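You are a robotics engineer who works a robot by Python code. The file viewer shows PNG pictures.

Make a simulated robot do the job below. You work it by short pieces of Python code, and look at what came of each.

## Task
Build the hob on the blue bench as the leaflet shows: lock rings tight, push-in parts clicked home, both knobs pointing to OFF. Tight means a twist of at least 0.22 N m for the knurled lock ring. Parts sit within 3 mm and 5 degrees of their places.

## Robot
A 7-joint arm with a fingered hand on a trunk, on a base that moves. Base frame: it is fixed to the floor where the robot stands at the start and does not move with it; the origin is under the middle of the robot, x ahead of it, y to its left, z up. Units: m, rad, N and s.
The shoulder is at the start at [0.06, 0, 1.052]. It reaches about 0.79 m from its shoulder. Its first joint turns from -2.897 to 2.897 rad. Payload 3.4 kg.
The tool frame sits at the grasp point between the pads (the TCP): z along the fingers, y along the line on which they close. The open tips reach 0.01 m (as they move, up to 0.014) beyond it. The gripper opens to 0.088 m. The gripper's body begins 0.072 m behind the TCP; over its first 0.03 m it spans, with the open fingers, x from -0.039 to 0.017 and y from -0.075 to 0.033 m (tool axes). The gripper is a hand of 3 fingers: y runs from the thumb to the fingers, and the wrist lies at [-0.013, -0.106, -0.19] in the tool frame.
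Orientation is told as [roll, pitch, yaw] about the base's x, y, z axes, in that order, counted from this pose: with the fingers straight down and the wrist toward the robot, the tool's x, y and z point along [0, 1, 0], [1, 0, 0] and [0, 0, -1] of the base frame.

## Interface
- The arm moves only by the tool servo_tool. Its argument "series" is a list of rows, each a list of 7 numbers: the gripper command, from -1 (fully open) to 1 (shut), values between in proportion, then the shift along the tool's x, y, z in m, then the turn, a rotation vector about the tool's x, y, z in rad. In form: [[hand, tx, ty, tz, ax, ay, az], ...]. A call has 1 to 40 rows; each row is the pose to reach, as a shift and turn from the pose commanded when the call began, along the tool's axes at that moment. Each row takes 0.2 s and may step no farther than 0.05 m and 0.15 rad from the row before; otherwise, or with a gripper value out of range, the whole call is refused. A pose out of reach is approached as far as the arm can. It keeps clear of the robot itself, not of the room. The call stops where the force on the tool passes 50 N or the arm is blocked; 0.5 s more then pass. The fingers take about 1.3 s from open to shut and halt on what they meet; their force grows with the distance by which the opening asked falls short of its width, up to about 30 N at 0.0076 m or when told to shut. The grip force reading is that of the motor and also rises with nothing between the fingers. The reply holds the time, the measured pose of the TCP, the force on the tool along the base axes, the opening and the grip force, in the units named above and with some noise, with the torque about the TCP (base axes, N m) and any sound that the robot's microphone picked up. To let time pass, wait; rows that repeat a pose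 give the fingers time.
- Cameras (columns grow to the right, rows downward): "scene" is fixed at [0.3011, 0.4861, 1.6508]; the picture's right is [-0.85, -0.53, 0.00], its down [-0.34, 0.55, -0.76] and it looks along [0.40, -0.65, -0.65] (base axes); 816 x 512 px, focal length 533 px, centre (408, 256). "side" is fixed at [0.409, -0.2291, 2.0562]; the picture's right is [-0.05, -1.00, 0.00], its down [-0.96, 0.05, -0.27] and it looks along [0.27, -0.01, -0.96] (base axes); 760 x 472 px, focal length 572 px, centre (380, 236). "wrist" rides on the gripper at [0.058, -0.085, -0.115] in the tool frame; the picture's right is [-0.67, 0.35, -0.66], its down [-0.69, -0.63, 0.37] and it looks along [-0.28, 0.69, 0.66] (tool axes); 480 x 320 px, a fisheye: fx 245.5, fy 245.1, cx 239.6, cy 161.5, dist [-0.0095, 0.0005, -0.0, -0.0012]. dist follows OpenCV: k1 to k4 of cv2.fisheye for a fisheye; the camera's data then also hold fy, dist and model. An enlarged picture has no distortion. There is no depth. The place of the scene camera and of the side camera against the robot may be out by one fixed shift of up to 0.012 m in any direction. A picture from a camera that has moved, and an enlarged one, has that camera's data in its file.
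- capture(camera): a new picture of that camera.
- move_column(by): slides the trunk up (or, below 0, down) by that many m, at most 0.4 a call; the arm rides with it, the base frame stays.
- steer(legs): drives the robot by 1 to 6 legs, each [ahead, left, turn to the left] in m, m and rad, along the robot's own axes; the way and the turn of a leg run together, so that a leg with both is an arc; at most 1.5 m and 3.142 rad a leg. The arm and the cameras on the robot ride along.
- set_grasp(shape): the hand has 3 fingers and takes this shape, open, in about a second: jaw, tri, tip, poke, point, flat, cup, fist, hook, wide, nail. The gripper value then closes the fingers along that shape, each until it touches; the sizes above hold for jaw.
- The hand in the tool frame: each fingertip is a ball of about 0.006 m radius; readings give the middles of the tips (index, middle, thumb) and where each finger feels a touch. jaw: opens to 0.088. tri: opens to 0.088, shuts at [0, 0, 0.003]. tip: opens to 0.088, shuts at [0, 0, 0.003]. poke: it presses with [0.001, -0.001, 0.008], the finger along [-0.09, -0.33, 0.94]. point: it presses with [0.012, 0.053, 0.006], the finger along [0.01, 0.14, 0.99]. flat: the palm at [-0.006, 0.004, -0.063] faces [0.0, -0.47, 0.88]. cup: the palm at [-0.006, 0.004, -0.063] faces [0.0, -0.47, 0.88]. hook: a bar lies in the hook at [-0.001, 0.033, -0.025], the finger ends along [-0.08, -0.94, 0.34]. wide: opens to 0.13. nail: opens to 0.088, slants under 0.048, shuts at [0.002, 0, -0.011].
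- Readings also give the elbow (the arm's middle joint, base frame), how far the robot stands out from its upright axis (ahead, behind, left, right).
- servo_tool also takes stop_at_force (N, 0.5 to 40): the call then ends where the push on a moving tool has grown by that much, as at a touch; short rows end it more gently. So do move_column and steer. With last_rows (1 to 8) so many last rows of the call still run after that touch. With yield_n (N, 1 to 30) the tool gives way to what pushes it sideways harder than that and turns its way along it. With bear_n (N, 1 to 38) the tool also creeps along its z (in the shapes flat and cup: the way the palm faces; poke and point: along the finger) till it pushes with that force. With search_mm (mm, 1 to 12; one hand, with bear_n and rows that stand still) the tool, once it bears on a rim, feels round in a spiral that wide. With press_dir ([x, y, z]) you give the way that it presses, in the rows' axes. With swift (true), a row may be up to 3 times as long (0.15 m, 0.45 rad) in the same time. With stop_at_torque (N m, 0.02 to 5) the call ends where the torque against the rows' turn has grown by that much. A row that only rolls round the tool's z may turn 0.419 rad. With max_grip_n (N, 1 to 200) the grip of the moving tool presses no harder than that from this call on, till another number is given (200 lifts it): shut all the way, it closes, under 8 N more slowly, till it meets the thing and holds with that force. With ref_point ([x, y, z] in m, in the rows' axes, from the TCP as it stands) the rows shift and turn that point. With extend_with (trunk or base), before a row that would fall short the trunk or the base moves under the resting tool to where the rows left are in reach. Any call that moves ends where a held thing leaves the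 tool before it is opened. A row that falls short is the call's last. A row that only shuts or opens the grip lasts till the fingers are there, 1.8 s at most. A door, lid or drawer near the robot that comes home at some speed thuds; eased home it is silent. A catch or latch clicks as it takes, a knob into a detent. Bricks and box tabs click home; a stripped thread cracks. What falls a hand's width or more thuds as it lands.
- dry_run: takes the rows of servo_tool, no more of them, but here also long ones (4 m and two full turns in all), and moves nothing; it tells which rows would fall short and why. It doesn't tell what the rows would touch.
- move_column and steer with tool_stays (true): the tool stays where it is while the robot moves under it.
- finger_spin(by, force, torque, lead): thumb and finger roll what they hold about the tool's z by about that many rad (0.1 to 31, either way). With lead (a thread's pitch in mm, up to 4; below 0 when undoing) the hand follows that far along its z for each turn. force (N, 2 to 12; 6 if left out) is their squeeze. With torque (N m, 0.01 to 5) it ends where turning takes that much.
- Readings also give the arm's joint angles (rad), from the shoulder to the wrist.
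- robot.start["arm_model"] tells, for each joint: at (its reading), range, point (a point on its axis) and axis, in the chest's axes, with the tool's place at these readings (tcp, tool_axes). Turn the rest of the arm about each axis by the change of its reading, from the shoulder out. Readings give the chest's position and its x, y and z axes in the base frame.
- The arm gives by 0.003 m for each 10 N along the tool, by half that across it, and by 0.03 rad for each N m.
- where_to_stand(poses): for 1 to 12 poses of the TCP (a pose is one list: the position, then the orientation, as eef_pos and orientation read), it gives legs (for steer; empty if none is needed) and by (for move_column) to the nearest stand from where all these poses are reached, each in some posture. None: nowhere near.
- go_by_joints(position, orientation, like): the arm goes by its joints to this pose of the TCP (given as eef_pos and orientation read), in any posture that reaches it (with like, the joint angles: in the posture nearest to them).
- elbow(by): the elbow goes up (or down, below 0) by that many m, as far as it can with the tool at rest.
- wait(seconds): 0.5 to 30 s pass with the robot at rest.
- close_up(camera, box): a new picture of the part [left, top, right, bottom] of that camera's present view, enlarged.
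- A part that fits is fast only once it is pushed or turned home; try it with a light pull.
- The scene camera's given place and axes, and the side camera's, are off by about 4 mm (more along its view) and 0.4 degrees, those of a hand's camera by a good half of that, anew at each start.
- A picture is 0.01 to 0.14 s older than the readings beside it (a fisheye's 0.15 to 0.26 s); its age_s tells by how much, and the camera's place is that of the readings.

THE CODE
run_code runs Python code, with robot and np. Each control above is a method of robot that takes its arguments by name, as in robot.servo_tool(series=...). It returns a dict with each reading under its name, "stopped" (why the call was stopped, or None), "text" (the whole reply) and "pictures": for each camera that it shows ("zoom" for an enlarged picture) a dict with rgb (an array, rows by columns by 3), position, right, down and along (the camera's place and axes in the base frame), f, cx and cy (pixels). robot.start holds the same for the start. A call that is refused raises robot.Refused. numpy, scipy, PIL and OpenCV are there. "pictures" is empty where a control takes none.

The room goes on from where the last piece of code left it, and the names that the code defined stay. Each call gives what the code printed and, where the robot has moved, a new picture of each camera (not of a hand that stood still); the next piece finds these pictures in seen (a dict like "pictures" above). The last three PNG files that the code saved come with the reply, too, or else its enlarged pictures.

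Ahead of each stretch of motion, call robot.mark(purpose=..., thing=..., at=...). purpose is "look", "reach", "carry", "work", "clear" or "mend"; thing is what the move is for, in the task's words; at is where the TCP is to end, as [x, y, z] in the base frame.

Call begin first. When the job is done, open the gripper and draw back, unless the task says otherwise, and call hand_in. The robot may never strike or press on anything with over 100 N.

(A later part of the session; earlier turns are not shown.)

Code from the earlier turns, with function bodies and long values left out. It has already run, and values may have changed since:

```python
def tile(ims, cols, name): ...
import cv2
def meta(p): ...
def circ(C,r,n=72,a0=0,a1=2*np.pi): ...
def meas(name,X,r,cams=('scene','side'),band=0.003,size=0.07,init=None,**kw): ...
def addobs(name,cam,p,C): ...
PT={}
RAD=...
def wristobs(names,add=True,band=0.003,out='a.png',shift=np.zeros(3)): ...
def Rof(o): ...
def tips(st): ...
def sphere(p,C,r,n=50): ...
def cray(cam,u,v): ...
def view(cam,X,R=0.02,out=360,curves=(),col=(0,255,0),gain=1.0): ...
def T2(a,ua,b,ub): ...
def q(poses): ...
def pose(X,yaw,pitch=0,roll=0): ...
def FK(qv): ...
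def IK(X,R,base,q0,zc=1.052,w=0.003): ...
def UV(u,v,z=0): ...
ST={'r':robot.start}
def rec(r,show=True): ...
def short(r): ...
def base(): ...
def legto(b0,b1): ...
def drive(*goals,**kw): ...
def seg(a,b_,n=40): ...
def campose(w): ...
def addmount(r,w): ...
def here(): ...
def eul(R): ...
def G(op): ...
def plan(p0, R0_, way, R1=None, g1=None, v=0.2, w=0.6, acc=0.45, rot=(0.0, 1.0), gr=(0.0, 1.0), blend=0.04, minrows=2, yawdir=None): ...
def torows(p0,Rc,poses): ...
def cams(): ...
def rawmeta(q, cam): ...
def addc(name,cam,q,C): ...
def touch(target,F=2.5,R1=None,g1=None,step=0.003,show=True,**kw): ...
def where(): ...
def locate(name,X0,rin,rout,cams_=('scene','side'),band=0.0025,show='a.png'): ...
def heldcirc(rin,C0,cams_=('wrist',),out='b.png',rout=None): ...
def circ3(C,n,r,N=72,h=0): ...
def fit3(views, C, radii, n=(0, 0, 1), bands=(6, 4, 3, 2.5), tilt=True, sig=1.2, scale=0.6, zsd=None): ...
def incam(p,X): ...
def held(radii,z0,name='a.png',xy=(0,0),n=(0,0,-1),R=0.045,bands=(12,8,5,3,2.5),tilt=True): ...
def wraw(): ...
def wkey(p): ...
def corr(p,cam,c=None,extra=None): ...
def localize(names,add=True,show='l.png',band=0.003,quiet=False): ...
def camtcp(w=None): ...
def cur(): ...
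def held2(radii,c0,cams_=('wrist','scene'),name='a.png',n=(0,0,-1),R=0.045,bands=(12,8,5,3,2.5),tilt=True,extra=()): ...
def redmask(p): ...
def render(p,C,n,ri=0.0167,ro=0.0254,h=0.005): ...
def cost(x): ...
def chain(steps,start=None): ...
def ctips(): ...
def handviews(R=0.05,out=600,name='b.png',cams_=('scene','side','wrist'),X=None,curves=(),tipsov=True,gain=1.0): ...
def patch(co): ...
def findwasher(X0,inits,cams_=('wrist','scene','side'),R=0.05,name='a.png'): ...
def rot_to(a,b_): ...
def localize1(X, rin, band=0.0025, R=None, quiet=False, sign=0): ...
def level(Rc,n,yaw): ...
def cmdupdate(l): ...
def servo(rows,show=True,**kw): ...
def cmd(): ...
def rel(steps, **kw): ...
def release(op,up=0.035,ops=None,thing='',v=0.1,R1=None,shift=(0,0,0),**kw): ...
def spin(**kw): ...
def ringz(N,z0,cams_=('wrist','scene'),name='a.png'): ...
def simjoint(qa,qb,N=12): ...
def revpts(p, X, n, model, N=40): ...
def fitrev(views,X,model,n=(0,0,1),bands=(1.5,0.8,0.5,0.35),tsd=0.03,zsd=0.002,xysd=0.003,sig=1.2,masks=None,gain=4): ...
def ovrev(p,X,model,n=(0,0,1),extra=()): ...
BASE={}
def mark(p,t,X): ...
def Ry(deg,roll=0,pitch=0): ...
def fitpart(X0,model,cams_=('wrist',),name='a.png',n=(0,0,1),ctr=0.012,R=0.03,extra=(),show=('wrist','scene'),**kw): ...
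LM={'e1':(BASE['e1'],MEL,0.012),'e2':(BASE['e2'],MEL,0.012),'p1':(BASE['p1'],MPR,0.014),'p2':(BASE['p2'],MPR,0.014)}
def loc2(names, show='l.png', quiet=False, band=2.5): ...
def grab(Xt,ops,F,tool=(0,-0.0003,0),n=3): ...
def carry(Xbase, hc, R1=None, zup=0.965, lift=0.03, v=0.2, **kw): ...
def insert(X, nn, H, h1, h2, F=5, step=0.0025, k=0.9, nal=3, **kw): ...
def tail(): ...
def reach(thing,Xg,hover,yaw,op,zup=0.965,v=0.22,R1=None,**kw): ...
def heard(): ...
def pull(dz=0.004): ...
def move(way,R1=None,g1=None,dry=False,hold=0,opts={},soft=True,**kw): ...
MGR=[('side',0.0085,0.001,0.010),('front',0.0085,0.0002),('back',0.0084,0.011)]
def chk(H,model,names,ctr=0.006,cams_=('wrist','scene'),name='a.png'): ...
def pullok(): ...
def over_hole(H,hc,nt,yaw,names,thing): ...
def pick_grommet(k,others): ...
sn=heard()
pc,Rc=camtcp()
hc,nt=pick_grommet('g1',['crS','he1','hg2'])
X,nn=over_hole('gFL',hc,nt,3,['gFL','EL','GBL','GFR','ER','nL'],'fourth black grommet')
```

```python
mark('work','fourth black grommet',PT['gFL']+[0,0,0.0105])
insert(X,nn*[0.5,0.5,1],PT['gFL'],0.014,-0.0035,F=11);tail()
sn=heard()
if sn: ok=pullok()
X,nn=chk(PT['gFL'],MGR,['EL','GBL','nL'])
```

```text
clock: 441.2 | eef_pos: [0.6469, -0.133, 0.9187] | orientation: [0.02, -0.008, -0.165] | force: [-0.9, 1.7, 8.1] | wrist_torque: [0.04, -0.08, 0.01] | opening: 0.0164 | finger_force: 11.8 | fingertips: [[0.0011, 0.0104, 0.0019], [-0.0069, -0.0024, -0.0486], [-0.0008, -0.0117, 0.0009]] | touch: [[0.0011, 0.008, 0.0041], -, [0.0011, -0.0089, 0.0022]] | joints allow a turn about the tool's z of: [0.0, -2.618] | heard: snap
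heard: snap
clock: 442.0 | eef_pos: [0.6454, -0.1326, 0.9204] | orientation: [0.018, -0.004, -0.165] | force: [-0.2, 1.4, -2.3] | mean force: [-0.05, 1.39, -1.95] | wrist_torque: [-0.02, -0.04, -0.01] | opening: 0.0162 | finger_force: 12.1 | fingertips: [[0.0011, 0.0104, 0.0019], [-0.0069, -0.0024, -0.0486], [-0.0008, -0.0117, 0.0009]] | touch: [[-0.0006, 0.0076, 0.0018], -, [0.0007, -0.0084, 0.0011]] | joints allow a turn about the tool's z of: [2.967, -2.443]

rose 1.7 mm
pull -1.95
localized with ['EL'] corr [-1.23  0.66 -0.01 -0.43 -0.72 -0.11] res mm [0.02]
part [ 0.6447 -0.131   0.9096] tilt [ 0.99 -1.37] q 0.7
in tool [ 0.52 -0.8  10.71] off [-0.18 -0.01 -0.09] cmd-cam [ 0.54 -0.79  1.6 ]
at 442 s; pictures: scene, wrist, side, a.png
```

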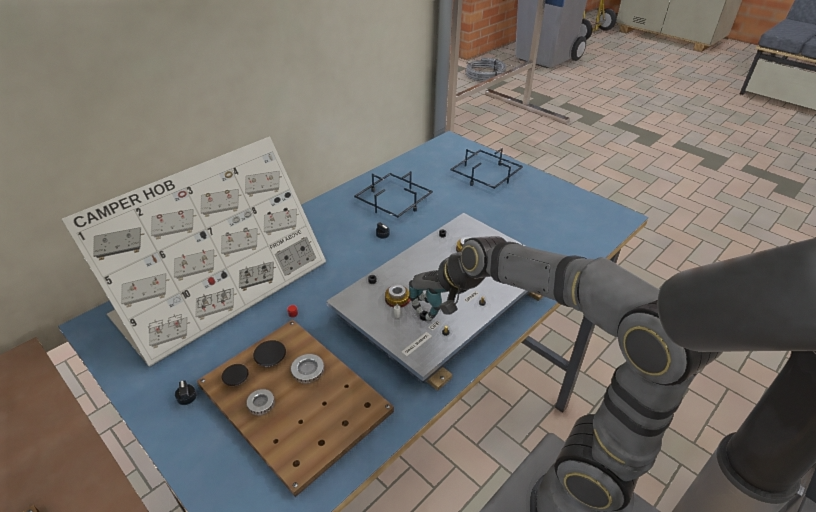

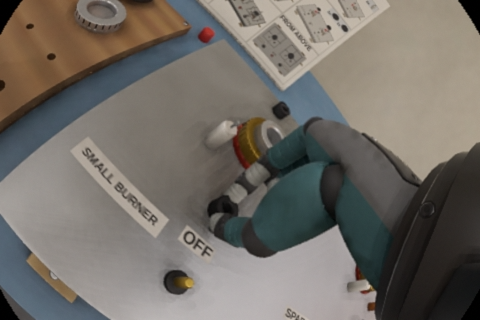

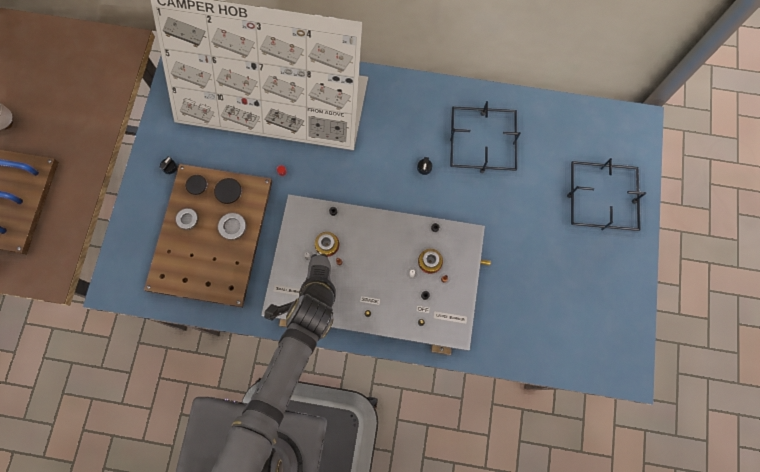

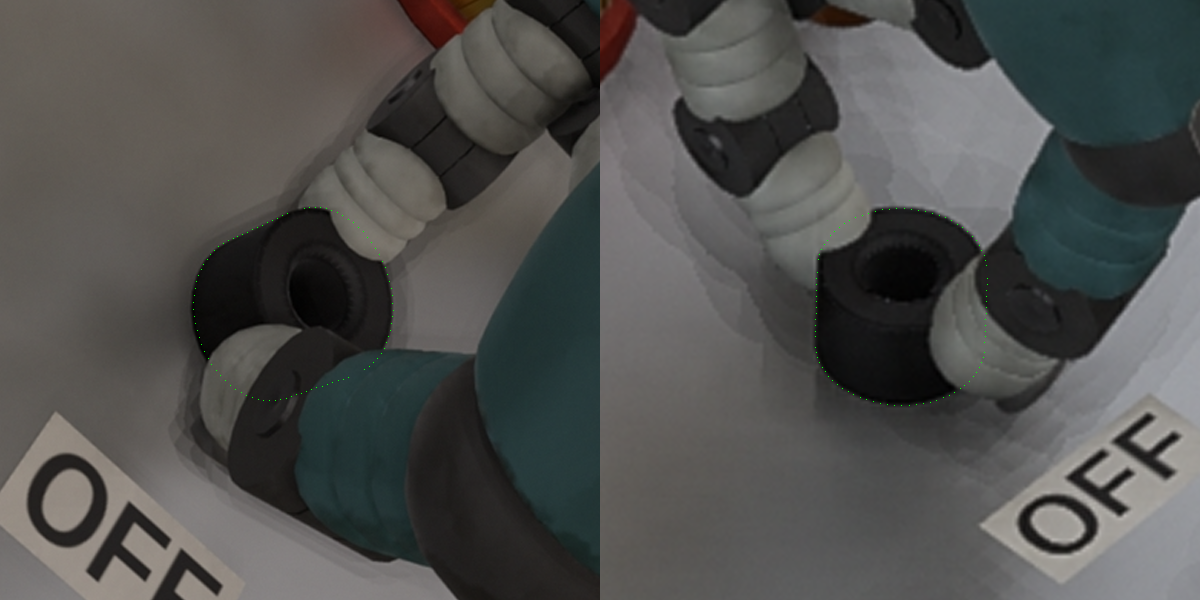

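```python
MCR={'crS':[('all',0.0223,0.0129),('front',0.0225,0.0003),('side',0.0225,0.001,0.012)],'crL':[('all',0.0288,0.0129),('front',0.029,0.0003),('side',0.029,0.001,0.012)]}
ims=[]
for k in ('crS','crL'):
    vs=[view(c,PT[k]-[0,0,0.005],0.04,480) for c in ('scene','side')]
    X,nn,q_=fitrev(vs,np.r_[PT[k][:2],0.8657],MCR[k],tsd=0.003);print(k,X,PT[k],q_);BASE[k]=X
    ims+=[ovrev(p,X,MCR[k]) for p in vs]
for k in ('capS','capL'): ims.append(view('scene',PT[k]-[0,0,0.005],0.04,480,gain=1.6)['rgb'])
tile(ims,3,'a.png')
a=robot.close_up(camera='scene',box=[195,195,315,270])['pictures']['zoom']['rgb']
b=robot.close_up(camera='side',box=[252,58,362,118])['pictures']['zoom']['rgb']
tile([cv2.resize(a,(1200,750)),cv2.resize(b,(1200,750))],1,'b.png')
```

```text
crS [0.7978 0.157  0.8657] [0.7976 0.157  0.8786] 0.5300546448087432
crL [0.7762 0.0592 0.8657] [0.7761 0.0593 0.8786] 0.5697841726618705
at 442 s; pictures: a.png, b.png
```

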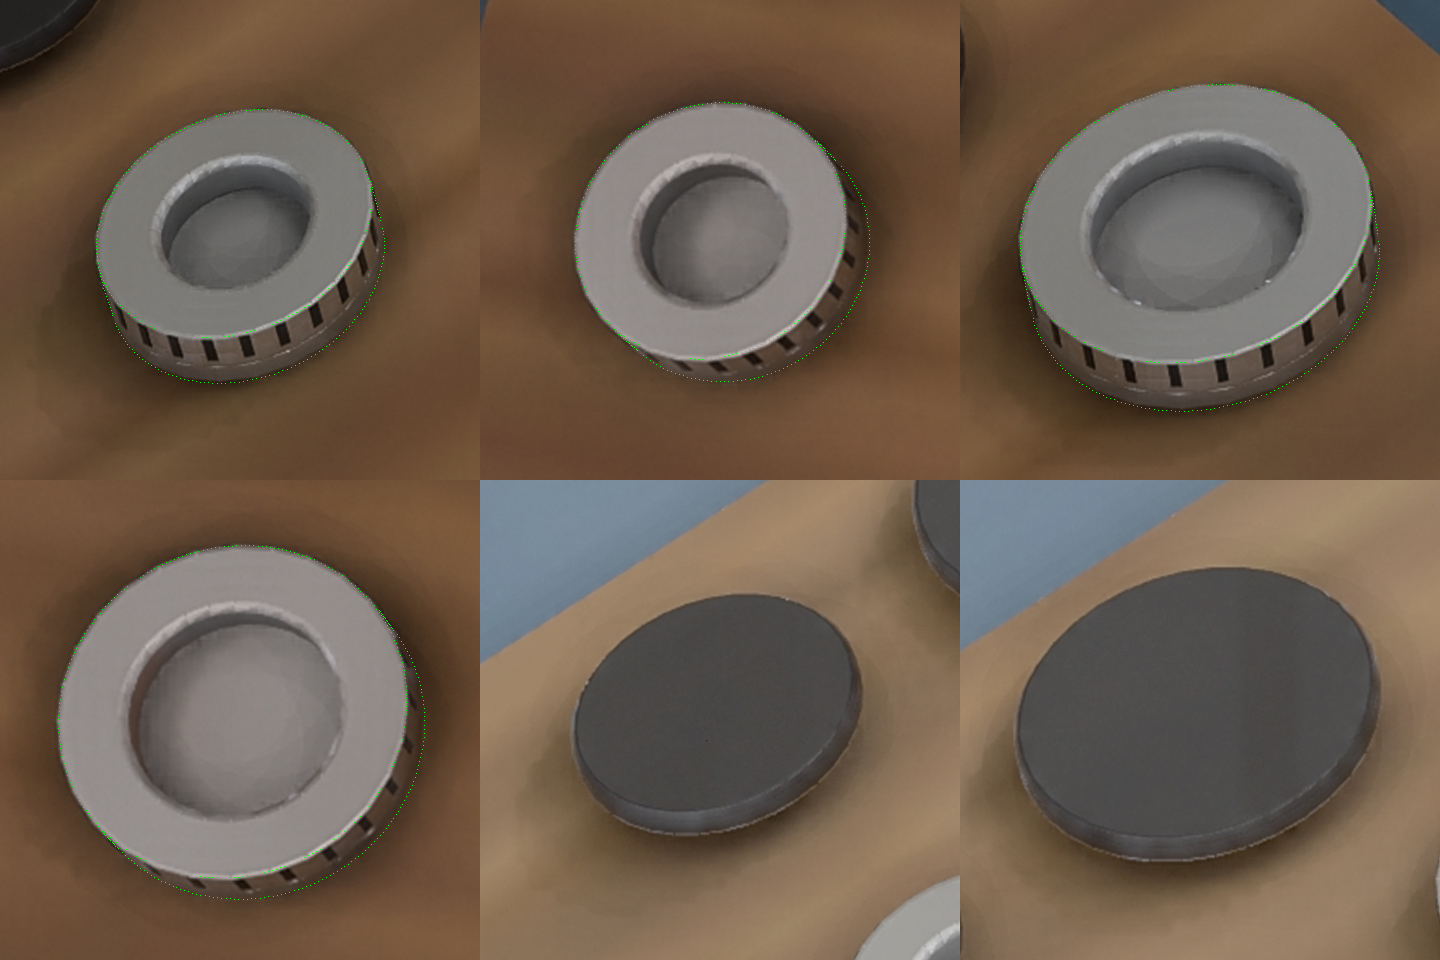

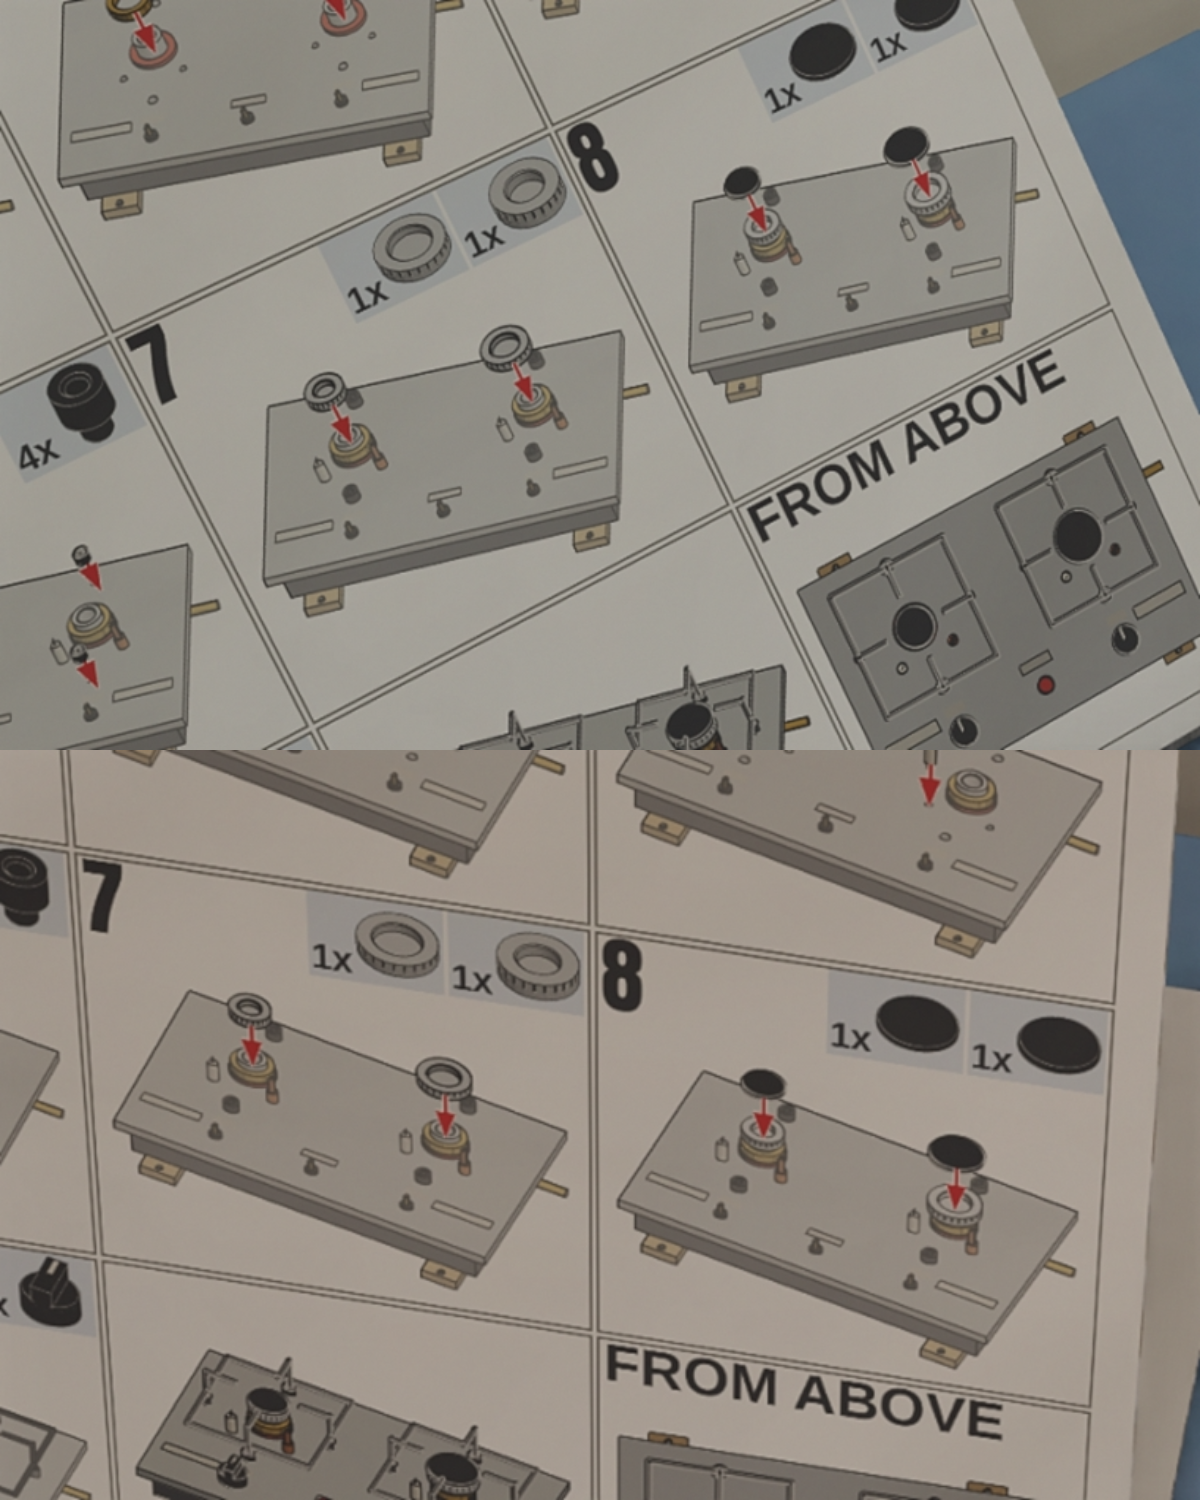

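```python
release(0.027,up=0.045,thing='fourth black grommet',v=0.13)
LM['GFL']=(PT['gFL']+[0,0,0.0002],MGR,0.006)
reach('small crown',np.r_[BASE['crS'][:2],0.8778],0.016,0,0.061,zup=0.97,v=0.22)
loc2(['crS','crL','capS','capL','he1','he2','hp1'])
pc,Rc=camtcp();print('tips-part',(ctips()[[0,2]]-BASE['crS'])*1e3,'reading-cam',(here()[0]-pc)*1e3,'cmd-cam',(cmd()[0]-pc)*1e3)
X,nn=fitpart(PT['gFL'],MGR,cams_=('scene','side'),show=('scene','side'),zsd=0.002,tsd=0.03,ctr=0.006,R=0.02,name=None);print('gFL',(X-PT['gFL'])*1e3)
X,nn=fitpart(BASE['crS'],MCR['crS'],zsd=0.0001,tsd=0.002,ctr=0.01,R=0.05,name='b.png')
```

```text
clock: 444.3 | eef_pos: [0.6462, -0.1334, 0.9691] | orientation: [0.018, -0.005, -0.165] | force: [-1.0, 0.4, 0.0] | wrist_torque: [-0.03, 0.02, 0.02] | opening: 0.0287 | finger_force: 0.1 | fingertips: [[0.0, 0.0204, 0.0028], [-0.0071, -0.0042, -0.0401], [0.0, -0.0204, 0.0013]] | joints allow a turn about the tool's z of: [2.618, -2.094]
clock: 447.3 | eef_pos: [0.7977, 0.16, 0.8943] | orientation: [0.002, 0.0, -0.213] | force: [0.0, 0.2, 0.1] | wrist_torque: [-0.01, 0.01, -0.03] | opening: 0.0607 | finger_force: 0.0 | fingertips: [[0.0002, 0.036, 0.0027], [-0.0071, -0.0042, -0.0401], [-0.0006, -0.0369, 0.0033]] | joints allow a turn about the tool's z of: [1.047, -1.92]
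  rejected capS 0.27
  rejected capL 0.47
  rejected he1 0.03
localized with ['crS', 'crL'] corr [-0.26 -0.24 -0.14  0.03 -0.1   0.12] res mm [0.01 0.01]
tips-part [[ 34.6828  -4.6479  25.201 ]
 [-36.7485   9.9351  24.641 ]] reading-cam [0.4931 0.3074 0.6523] cmd-cam [ 0.5312 -1.7235  0.319 ]
part [ 0.6451 -0.1309  0.9091] tilt [-0.76 -0.23] q 0.96
gFL [ 0.2805  0.0901 -0.5135]
part [0.798  0.1566 0.8655] tilt [ 0.3  -0.14] q 0.74
at 447 s; pictures: scene, wrist, side, l.png, b.png
```

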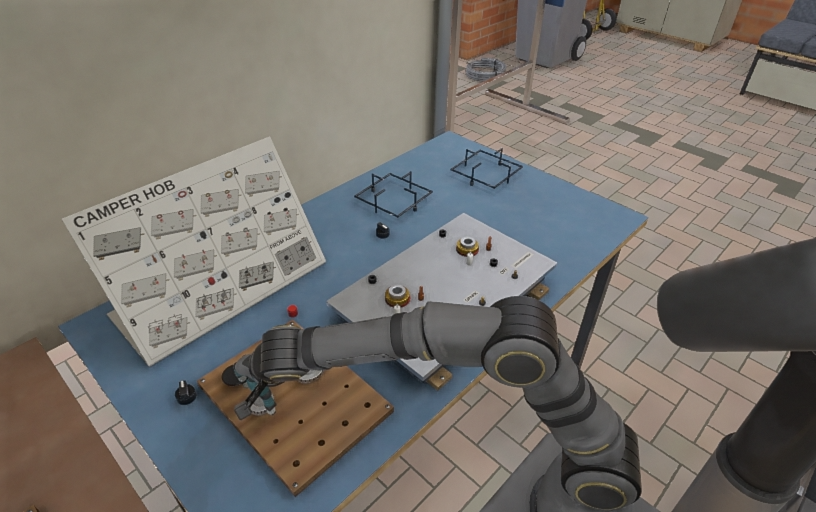

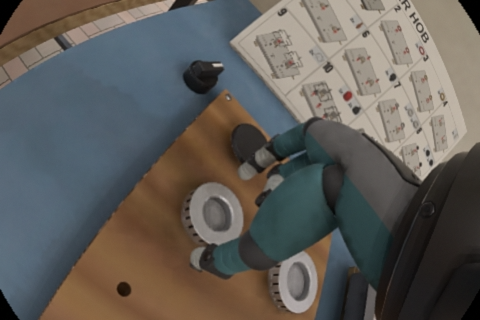

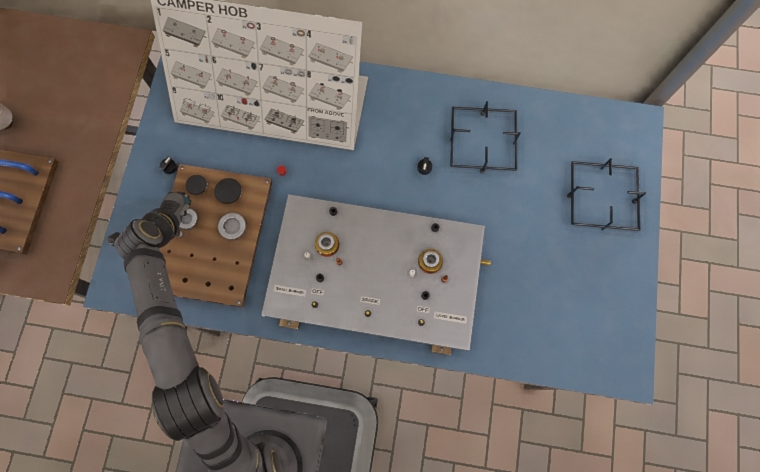

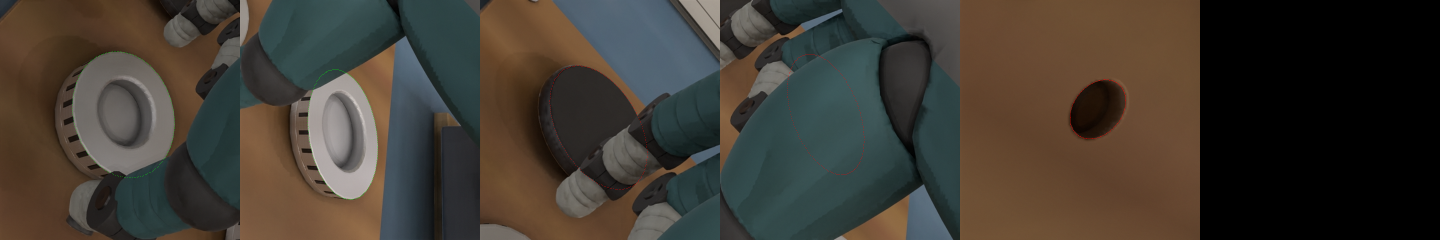

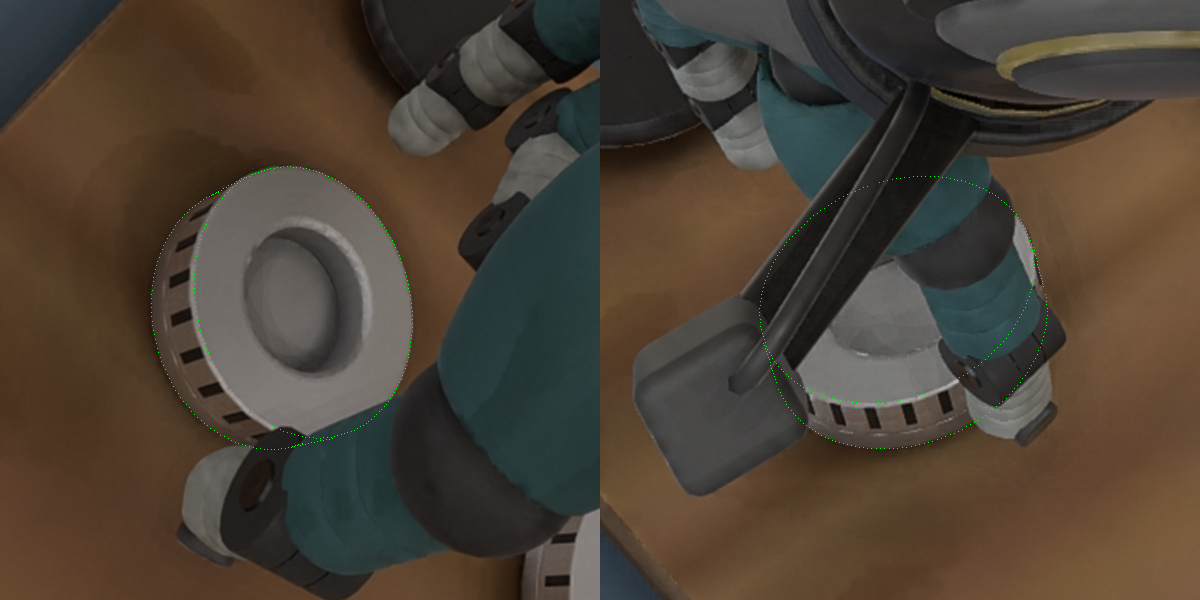

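```python
grab(np.r_[BASE['crS'][:2],0.8776],[0.048,0.034,0.034],10,tool=(0.0002,-0.0007,0))
loc2(['crL'],show=None,quiet=True)
X,nn=fitpart(BASE['crS'],MCR['crS'],zsd=0.0003,tsd=0.02,ctr=0.01,R=0.045,name='a.png')
pc,Rc=camtcp();hc=Rc.T@(X-pc);nt=Rc.T@nn;print('in tool',hc*1e3,'moved',(X-BASE['crS'])*1e3)
r=ST['r'];assert 0.036<r['opening']<0.047 and r['finger_force']>4 and np.linalg.norm(hc[:2])<0.004
mark('carry','small crown',PT['nL']+[0,0,0.012])
carry(PT['nL']+[0,0,0.020],hc,R1=Ry(-5),zup=0.985,v=0.2)
loc2(['GBL','GFL','EL','GBR','GFR','ER'],quiet=True);pc,Rc=camtcp()
X,nn=fitpart(pc+Rc@hc,MCR['crS'],n=Rc@nt,cams_=('wrist','scene'),zsd=0.0005,tsd=0.04,ctr=0.0,extra=[circ(PT['nL'],0.0159,120)],name='b.png',R=0.045)
print('in tool',Rc.T@(X-pc)*1e3,'off',(X-PT['nL'])*1e3,'cmd-cam',(cmd()[0]-pc)*1e3)
```

```text
shift [  1.19  -3.08 -16.05]
clock: 450.0 | eef_pos: [0.7985, 0.1548, 0.8781] | orientation: [0.002, 0.002, -0.213] | force: [0.7, -0.7, 1.0] | mean force: [-0.16, -0.2, -0.02] | wrist_torque: [-0.01, -0.04, -0.01] | opening: 0.0374 | finger_force: 10.0 | fingertips: [[0.0001, 0.0239, 0.0026], [-0.0071, -0.003, -0.0454], [-0.0007, -0.027, 0.0028]] | touch: [[0.0004, 0.021, 0.0041], -, [0.0011, -0.023, 0.002]] | joints allow a turn about the tool's z of: [1.222, -1.92]
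localized with [] corr [0. 0. 0. 0. 0. 0.] res mm []
part [0.7979 0.1568 0.865 ] tilt [-1.21  2.26] q 0.6
in tool [ 1.8707  0.0897 12.5587] moved [ 0.1011 -0.128  -0.7206]
clock: 453.4 | eef_pos: [0.7148, -0.1498, 0.9651] | orientation: [-0.003, 0.002, -0.3] | force: [0.2, 0.0, 0.2] | wrist_torque: [-0.01, 0.01, -0.02] | opening: 0.0372 | finger_force: 10.0 | fingertips: [[0.0001, 0.0239, 0.0026], [-0.0074, -0.0017, -0.0491], [-0.0007, -0.027, 0.0028]] | touch: [[0.0006, 0.0215, 0.0033], -, [0.0009, -0.0231, 0.0035]] | joints allow a turn about the tool's z of: [2.094, -1.92]
localized with ['GBL', 'GFL', 'EL', 'GBR'] corr [ 0.23 -0.19  0.18  0.18 -0.62  1.45] res mm [0.03 0.11 0.09 0.03]
part [ 0.7143 -0.1472  0.9536] tilt [0.4  2.49] q 0.59
in tool [ 2.1671 -0.6037 12.6104] off [-0.8649 -0.6809 20.0109] cmd-cam [ 0.3176  0.6168 -0.4083]
at 453 s; pictures: scene, wrist, side, a.png, l.png, b.png
```

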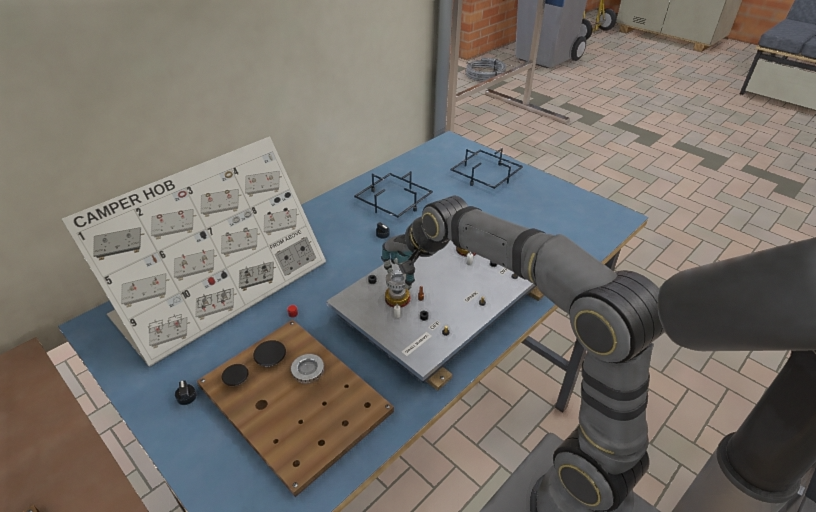

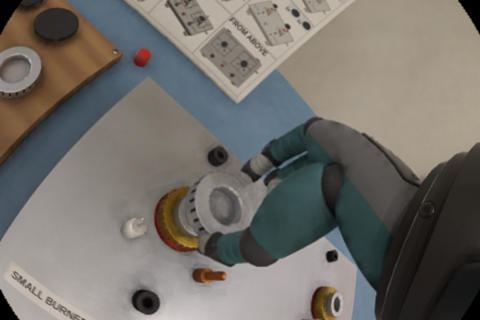

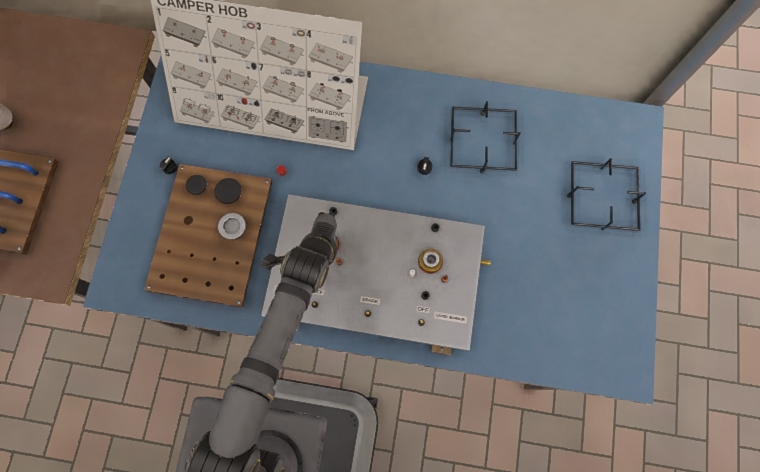

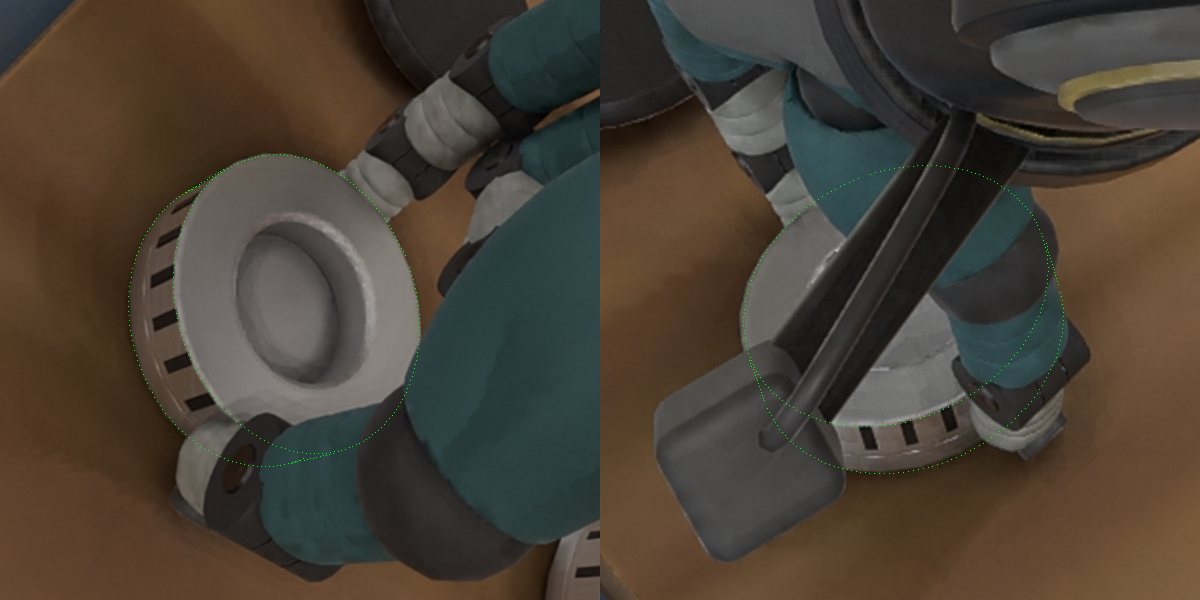

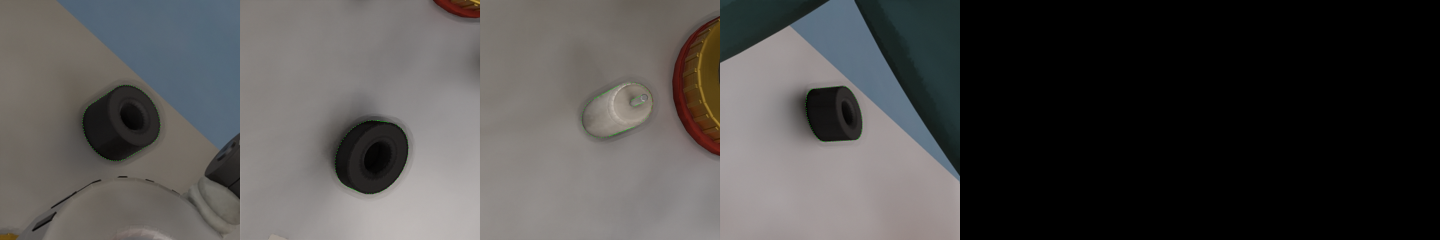

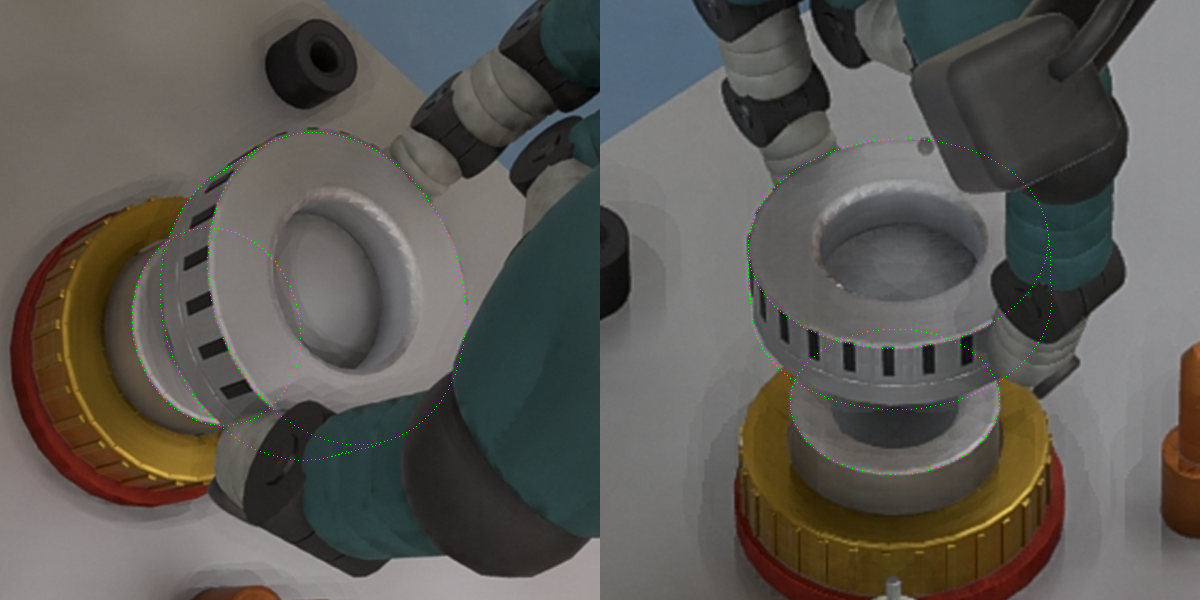

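```python
MCT={'crS':[('all',0.0223,0.0129),('front',0.0213,0.0002)],'crL':[('all',0.0288,0.0129),('front',0.0278,0.0002)]}
X,nn=fitpart(X,MCT['crS'],cams_=('wrist','scene'),zsd=0.001,tsd=0.04,ctr=0.0,extra=[circ(PT['nL'],0.0159,120)],name='b.png',R=0.045)
print('in tool',Rc.T@(X-pc)*1e3,'off',(X-PT['nL'])*1e3)
mark('work','small crown',PT['nL']+[0,0,0.0125])
insert(X,nn*[0.6,0.6,1],PT['nL'],0.013,-0.003,F=7);tail()
loc2(['GBL','GFL','EL','GBR'],show=None,quiet=True);pc,Rc=camtcp()
X,nn=fitpart(PT['nL'],MCT['crS'],cams_=('wrist','scene'),zsd=0.003,tsd=0.04,ctr=0.004,name='a.png',R=0.045,bands=(3,1.5,0.8,0.5,0.35))
print('in tool',Rc.T@(X-pc)*1e3,'off',(X-PT['nL'])*1e3)
```

```text
part [ 0.7145 -0.1466  0.9533] tilt [-0.08  0.89] q 0.63
in tool [ 2.7735 -0.5314 12.8877] off [-0.6186 -0.1238 19.73  ]
clock: 455.8 | eef_pos: [0.7155, -0.1493, 0.9433] | orientation: [0.005, 0.003, -0.3] | force: [1.4, -3.0, 1.6] | wrist_torque: [0.02, 0.01, 0.01] | opening: 0.0374 | finger_force: 10.0 | fingertips: [[0.0001, 0.0239, 0.0026], [-0.007, -0.0017, -0.0499], [-0.0002, -0.0259, 0.002]] | touch: [[0.0014, 0.0209, 0.0028], -, [0.0011, -0.0231, 0.0012]] | joints allow a turn about the tool's z of: [2.094, -1.92]

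localized with ['GBL', 'GFL', 'EL', 'GBR'] corr [ 0.46  0.22 -0.39  0.71 -0.67 -1.43] res mm [0.02 0.1  0.09 0.04]
part [ 0.7148 -0.1449  0.9333] tilt [ 0.5  -0.16] q 0.58
in tool [ 3.5507 -1.8681 10.6638] off [-0.2781  1.6081 -0.2418]
at 456 s; pictures: scene, wrist, side, b.png, a.png
```

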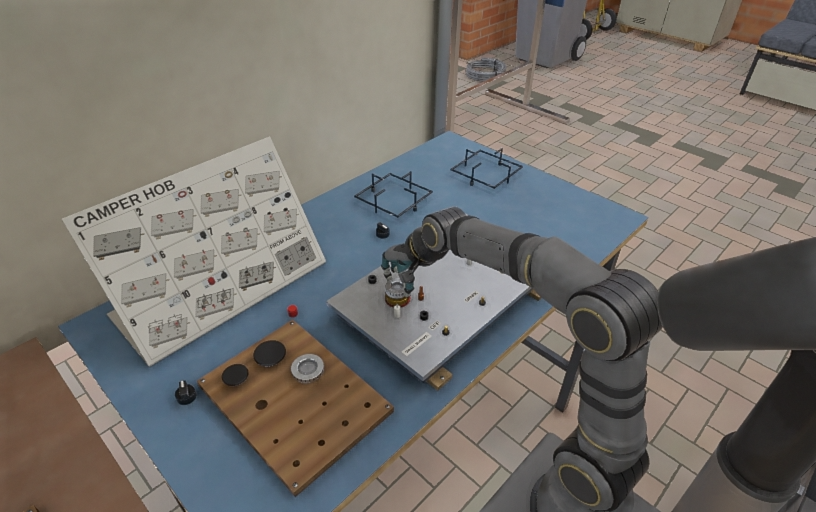

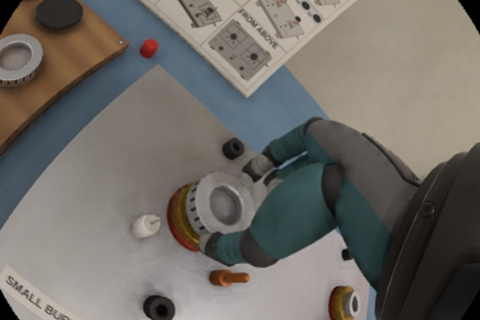

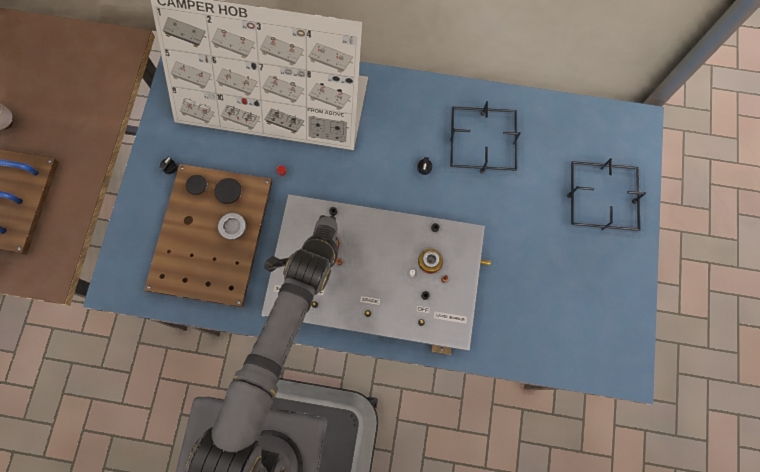

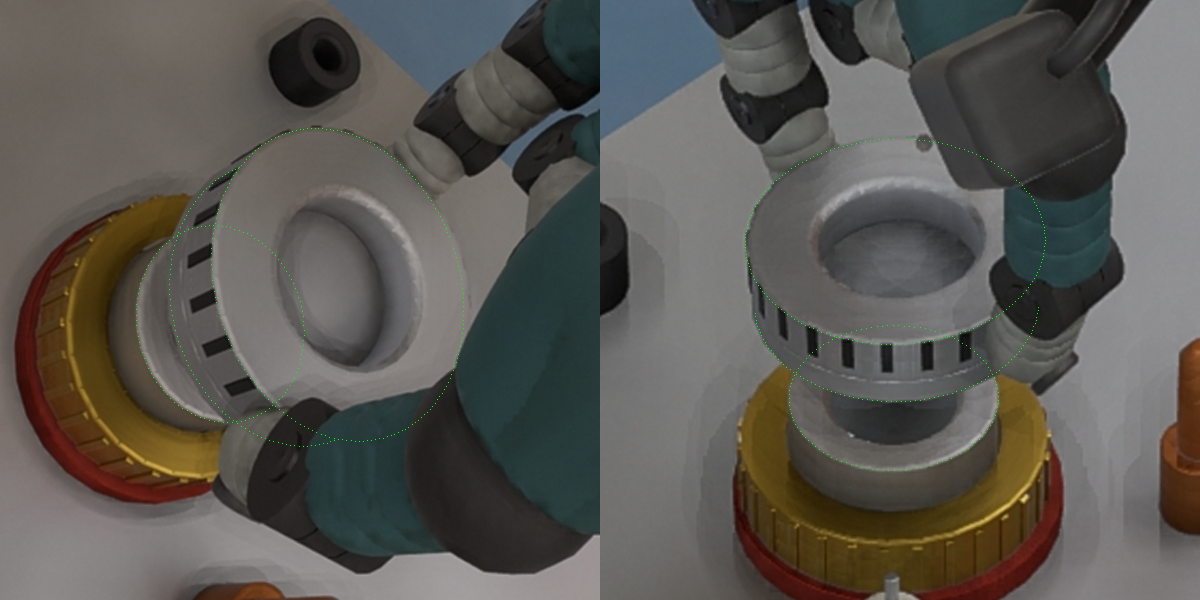

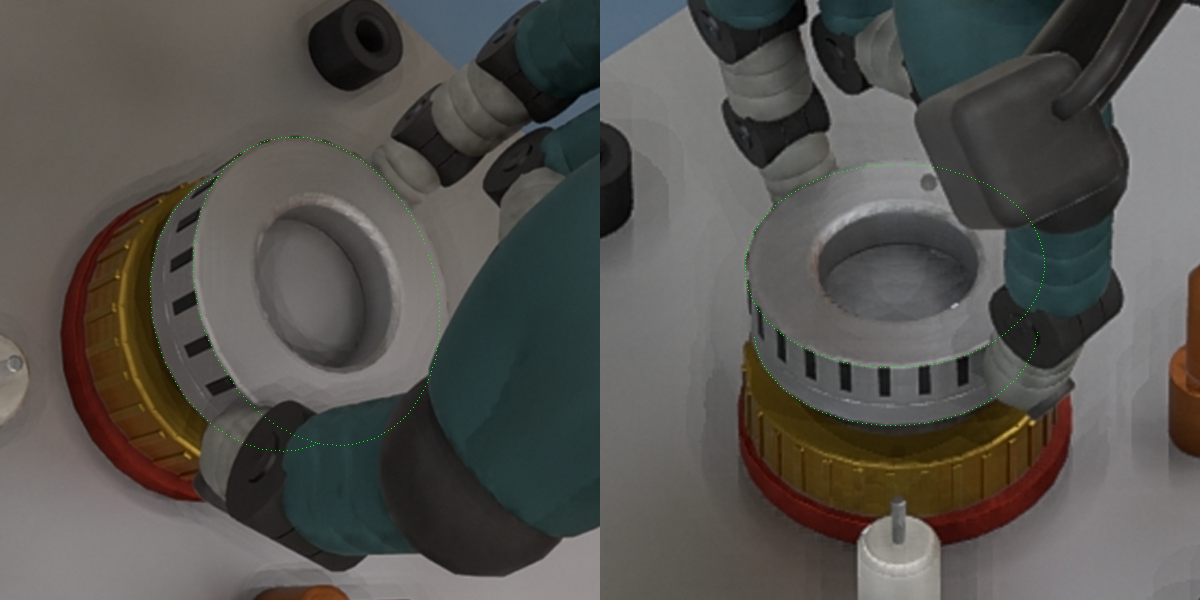

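```python
rel([([0.0004,-0.001,-0.001],None),([0.0004,-0.0012,-0.0025],None),([0.0004,-0.0012,-0.004],None),([0.0004,-0.0012,-0.005],None)],stop_at_force=8);tail()
loc2(['GBL','GFL','EL','GBR'],show=None,quiet=True);pc,Rc=camtcp()
X,nn=fitpart(PT['nL'],MCT['crS'],cams_=('wrist','scene'),zsd=0.003,tsd=0.04,xysd=0.0002,ctr=0.004,name='a.png',R=0.045,bands=(3,1.5,0.8,0.5,0.35))
print('in tool',Rc.T@(X-pc)*1e3,'off',(X-PT['nL'])*1e3)
```

```text
clock: 457.5 | eef_pos: [0.7156, -0.1505, 0.9423] | orientation: [0.006, -0.003, -0.304] | force: [-0.1, -0.7, 2.3] | wrist_torque: [0.0, -0.04, 0.0] | opening: 0.0375 | finger_force: 10.0 | fingertips: [[0.0001, 0.0239, 0.0026], [-0.007, -0.0017, -0.0499], [-0.0006, -0.0264, 0.0029]] | touch: [[0.0014, 0.0205, 0.0042], -, [0.0005, -0.023, 0.0028]] | joints allow a turn about the tool's z of: [2.094, -1.92] | stopped in row 4: the force on the tool changed by as much as was asked; the commanded pose now lies on the row's line, as far along as the tool got
stopped in row 4: the force on the tool changed by as much as was asked; the commanded pose now lies on the row's line, as far along as the tool got
localized with ['GBL', 'GFL', 'EL', 'GBR'] corr [-0.47  0.92  1.03 -1.09  0.09 -0.8 ] res mm [0.08 0.07 0.08 0.03]
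part [ 0.7153 -0.1463  0.9321] tilt [-0.26  0.32] q 0.65
in tool [ 2.7971 -1.258  10.6308] off [ 0.1923  0.2    -1.4436]
at 457 s; pictures: scene, wrist, side, a.png
```

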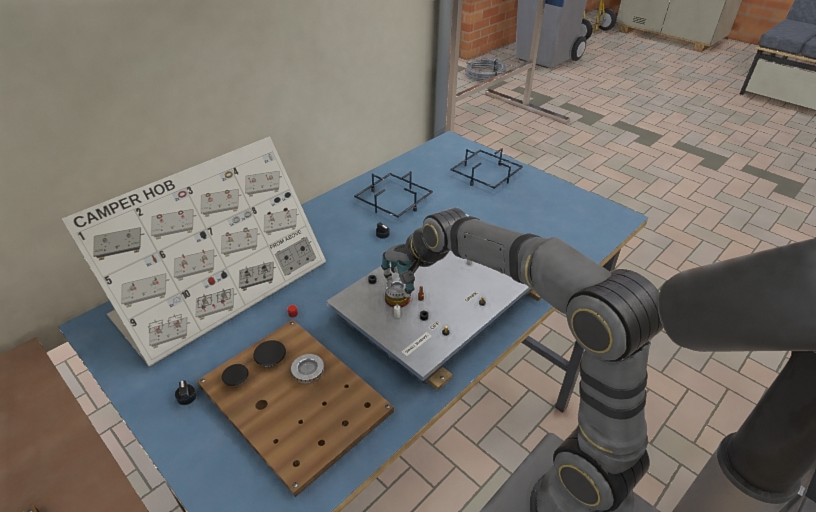

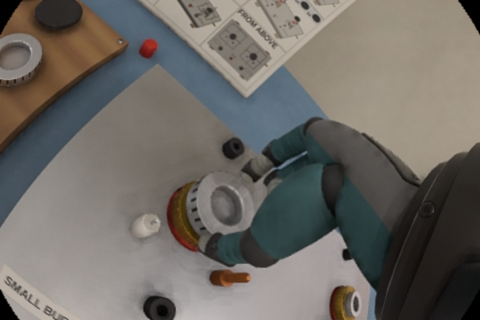

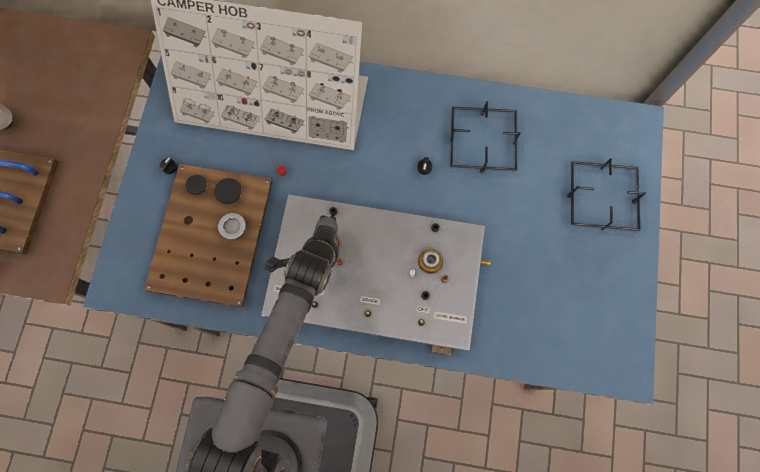

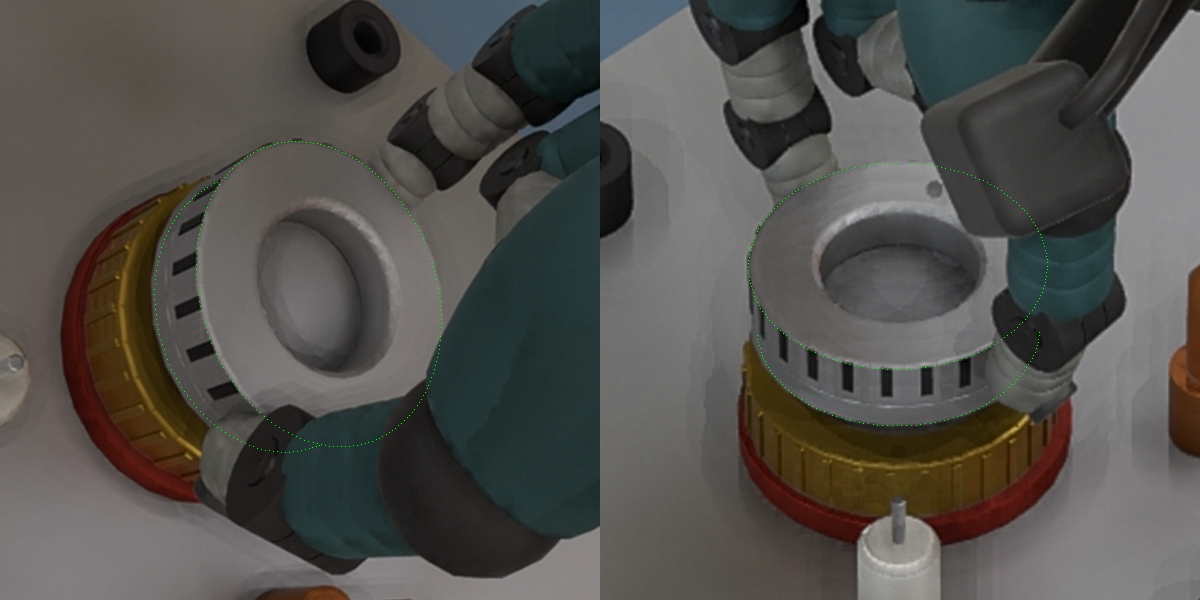

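```python
release(0.056,up=0.032,thing='small crown',v=0.12)
reach('large crown',np.r_[BASE['crL'][:2],0.8778],0.016,-10,0.074,zup=0.975,v=0.2)
RAD['he1']=RAD['he2']=RAD['hp1']=RAD['hp2']=0.0044
loc2(['crL','capS','capL','he1','he2','hp1'])
pc,Rc=camtcp();print('tips-part',(ctips()[[0,2]]-BASE['crL'])*1e3,'reading-cam',(here()[0]-pc)*1e3,'cmd-cam',(cmd()[0]-pc)*1e3)
X,nn=fitpart(PT['nL']-[0,0,0.0014],MCT['crS'],cams_=('scene','side'),show=('scene','side'),zsd=0.003,tsd=0.04,ctr=0.004,name='a.png',R=0.045);print('small crown',(X-PT['nL'])*1e3);CRL=X.copy()
```

```text
clock: 459.6 | eef_pos: [0.7161, -0.1503, 0.9738] | orientation: [0.006, -0.003, -0.304] | force: [-0.3, -0.5, -0.7] | wrist_torque: [-0.04, 0.02, -0.01] | opening: 0.0581 | finger_force: 0.1 | fingertips: [[0.0, 0.0344, 0.0044], [-0.0071, -0.0034, -0.0391], [0.0001, -0.0349, 0.0022]] | joints allow a turn about the tool's z of: [2.094, -1.92]
clock: 462.3 | eef_pos: [0.7746, 0.0596, 0.8958] | orientation: [0.002, -0.001, -0.39] | force: [1.1, -0.3, -0.1] | wrist_torque: [0.0, -0.03, -0.01] | opening: 0.0754 | finger_force: 0.1 | fingertips: [[0.0006, 0.0428, 0.0033], [-0.0071, -0.0034, -0.0391], [-0.0004, -0.0441, 0.0028]] | joints allow a turn about the tool's z of: [1.571, -2.269]
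  rejected capS 0.15
  rejected capL 0.16
localized with ['crL', 'he2', 'hp1'] corr [ 0.54 -1.74  0.05  0.6  -0.26 -0.39] res mm [0.05 0.09 0.14]
tips-part [[ 39.788  -15.5607  26.3139]
 [-41.0034  16.4605  26.8151]] reading-cam [-1.5269  0.2391  0.4378] cmd-cam [-0.48    0.0048 -0.8955]
part [ 0.7148 -0.1462  0.9326] tilt [-0.25  0.4 ] q 0.68
small crown [-0.3378  0.3057 -0.9184]
at 462 s; pictures: scene, wrist, side, l.png, a.png
```

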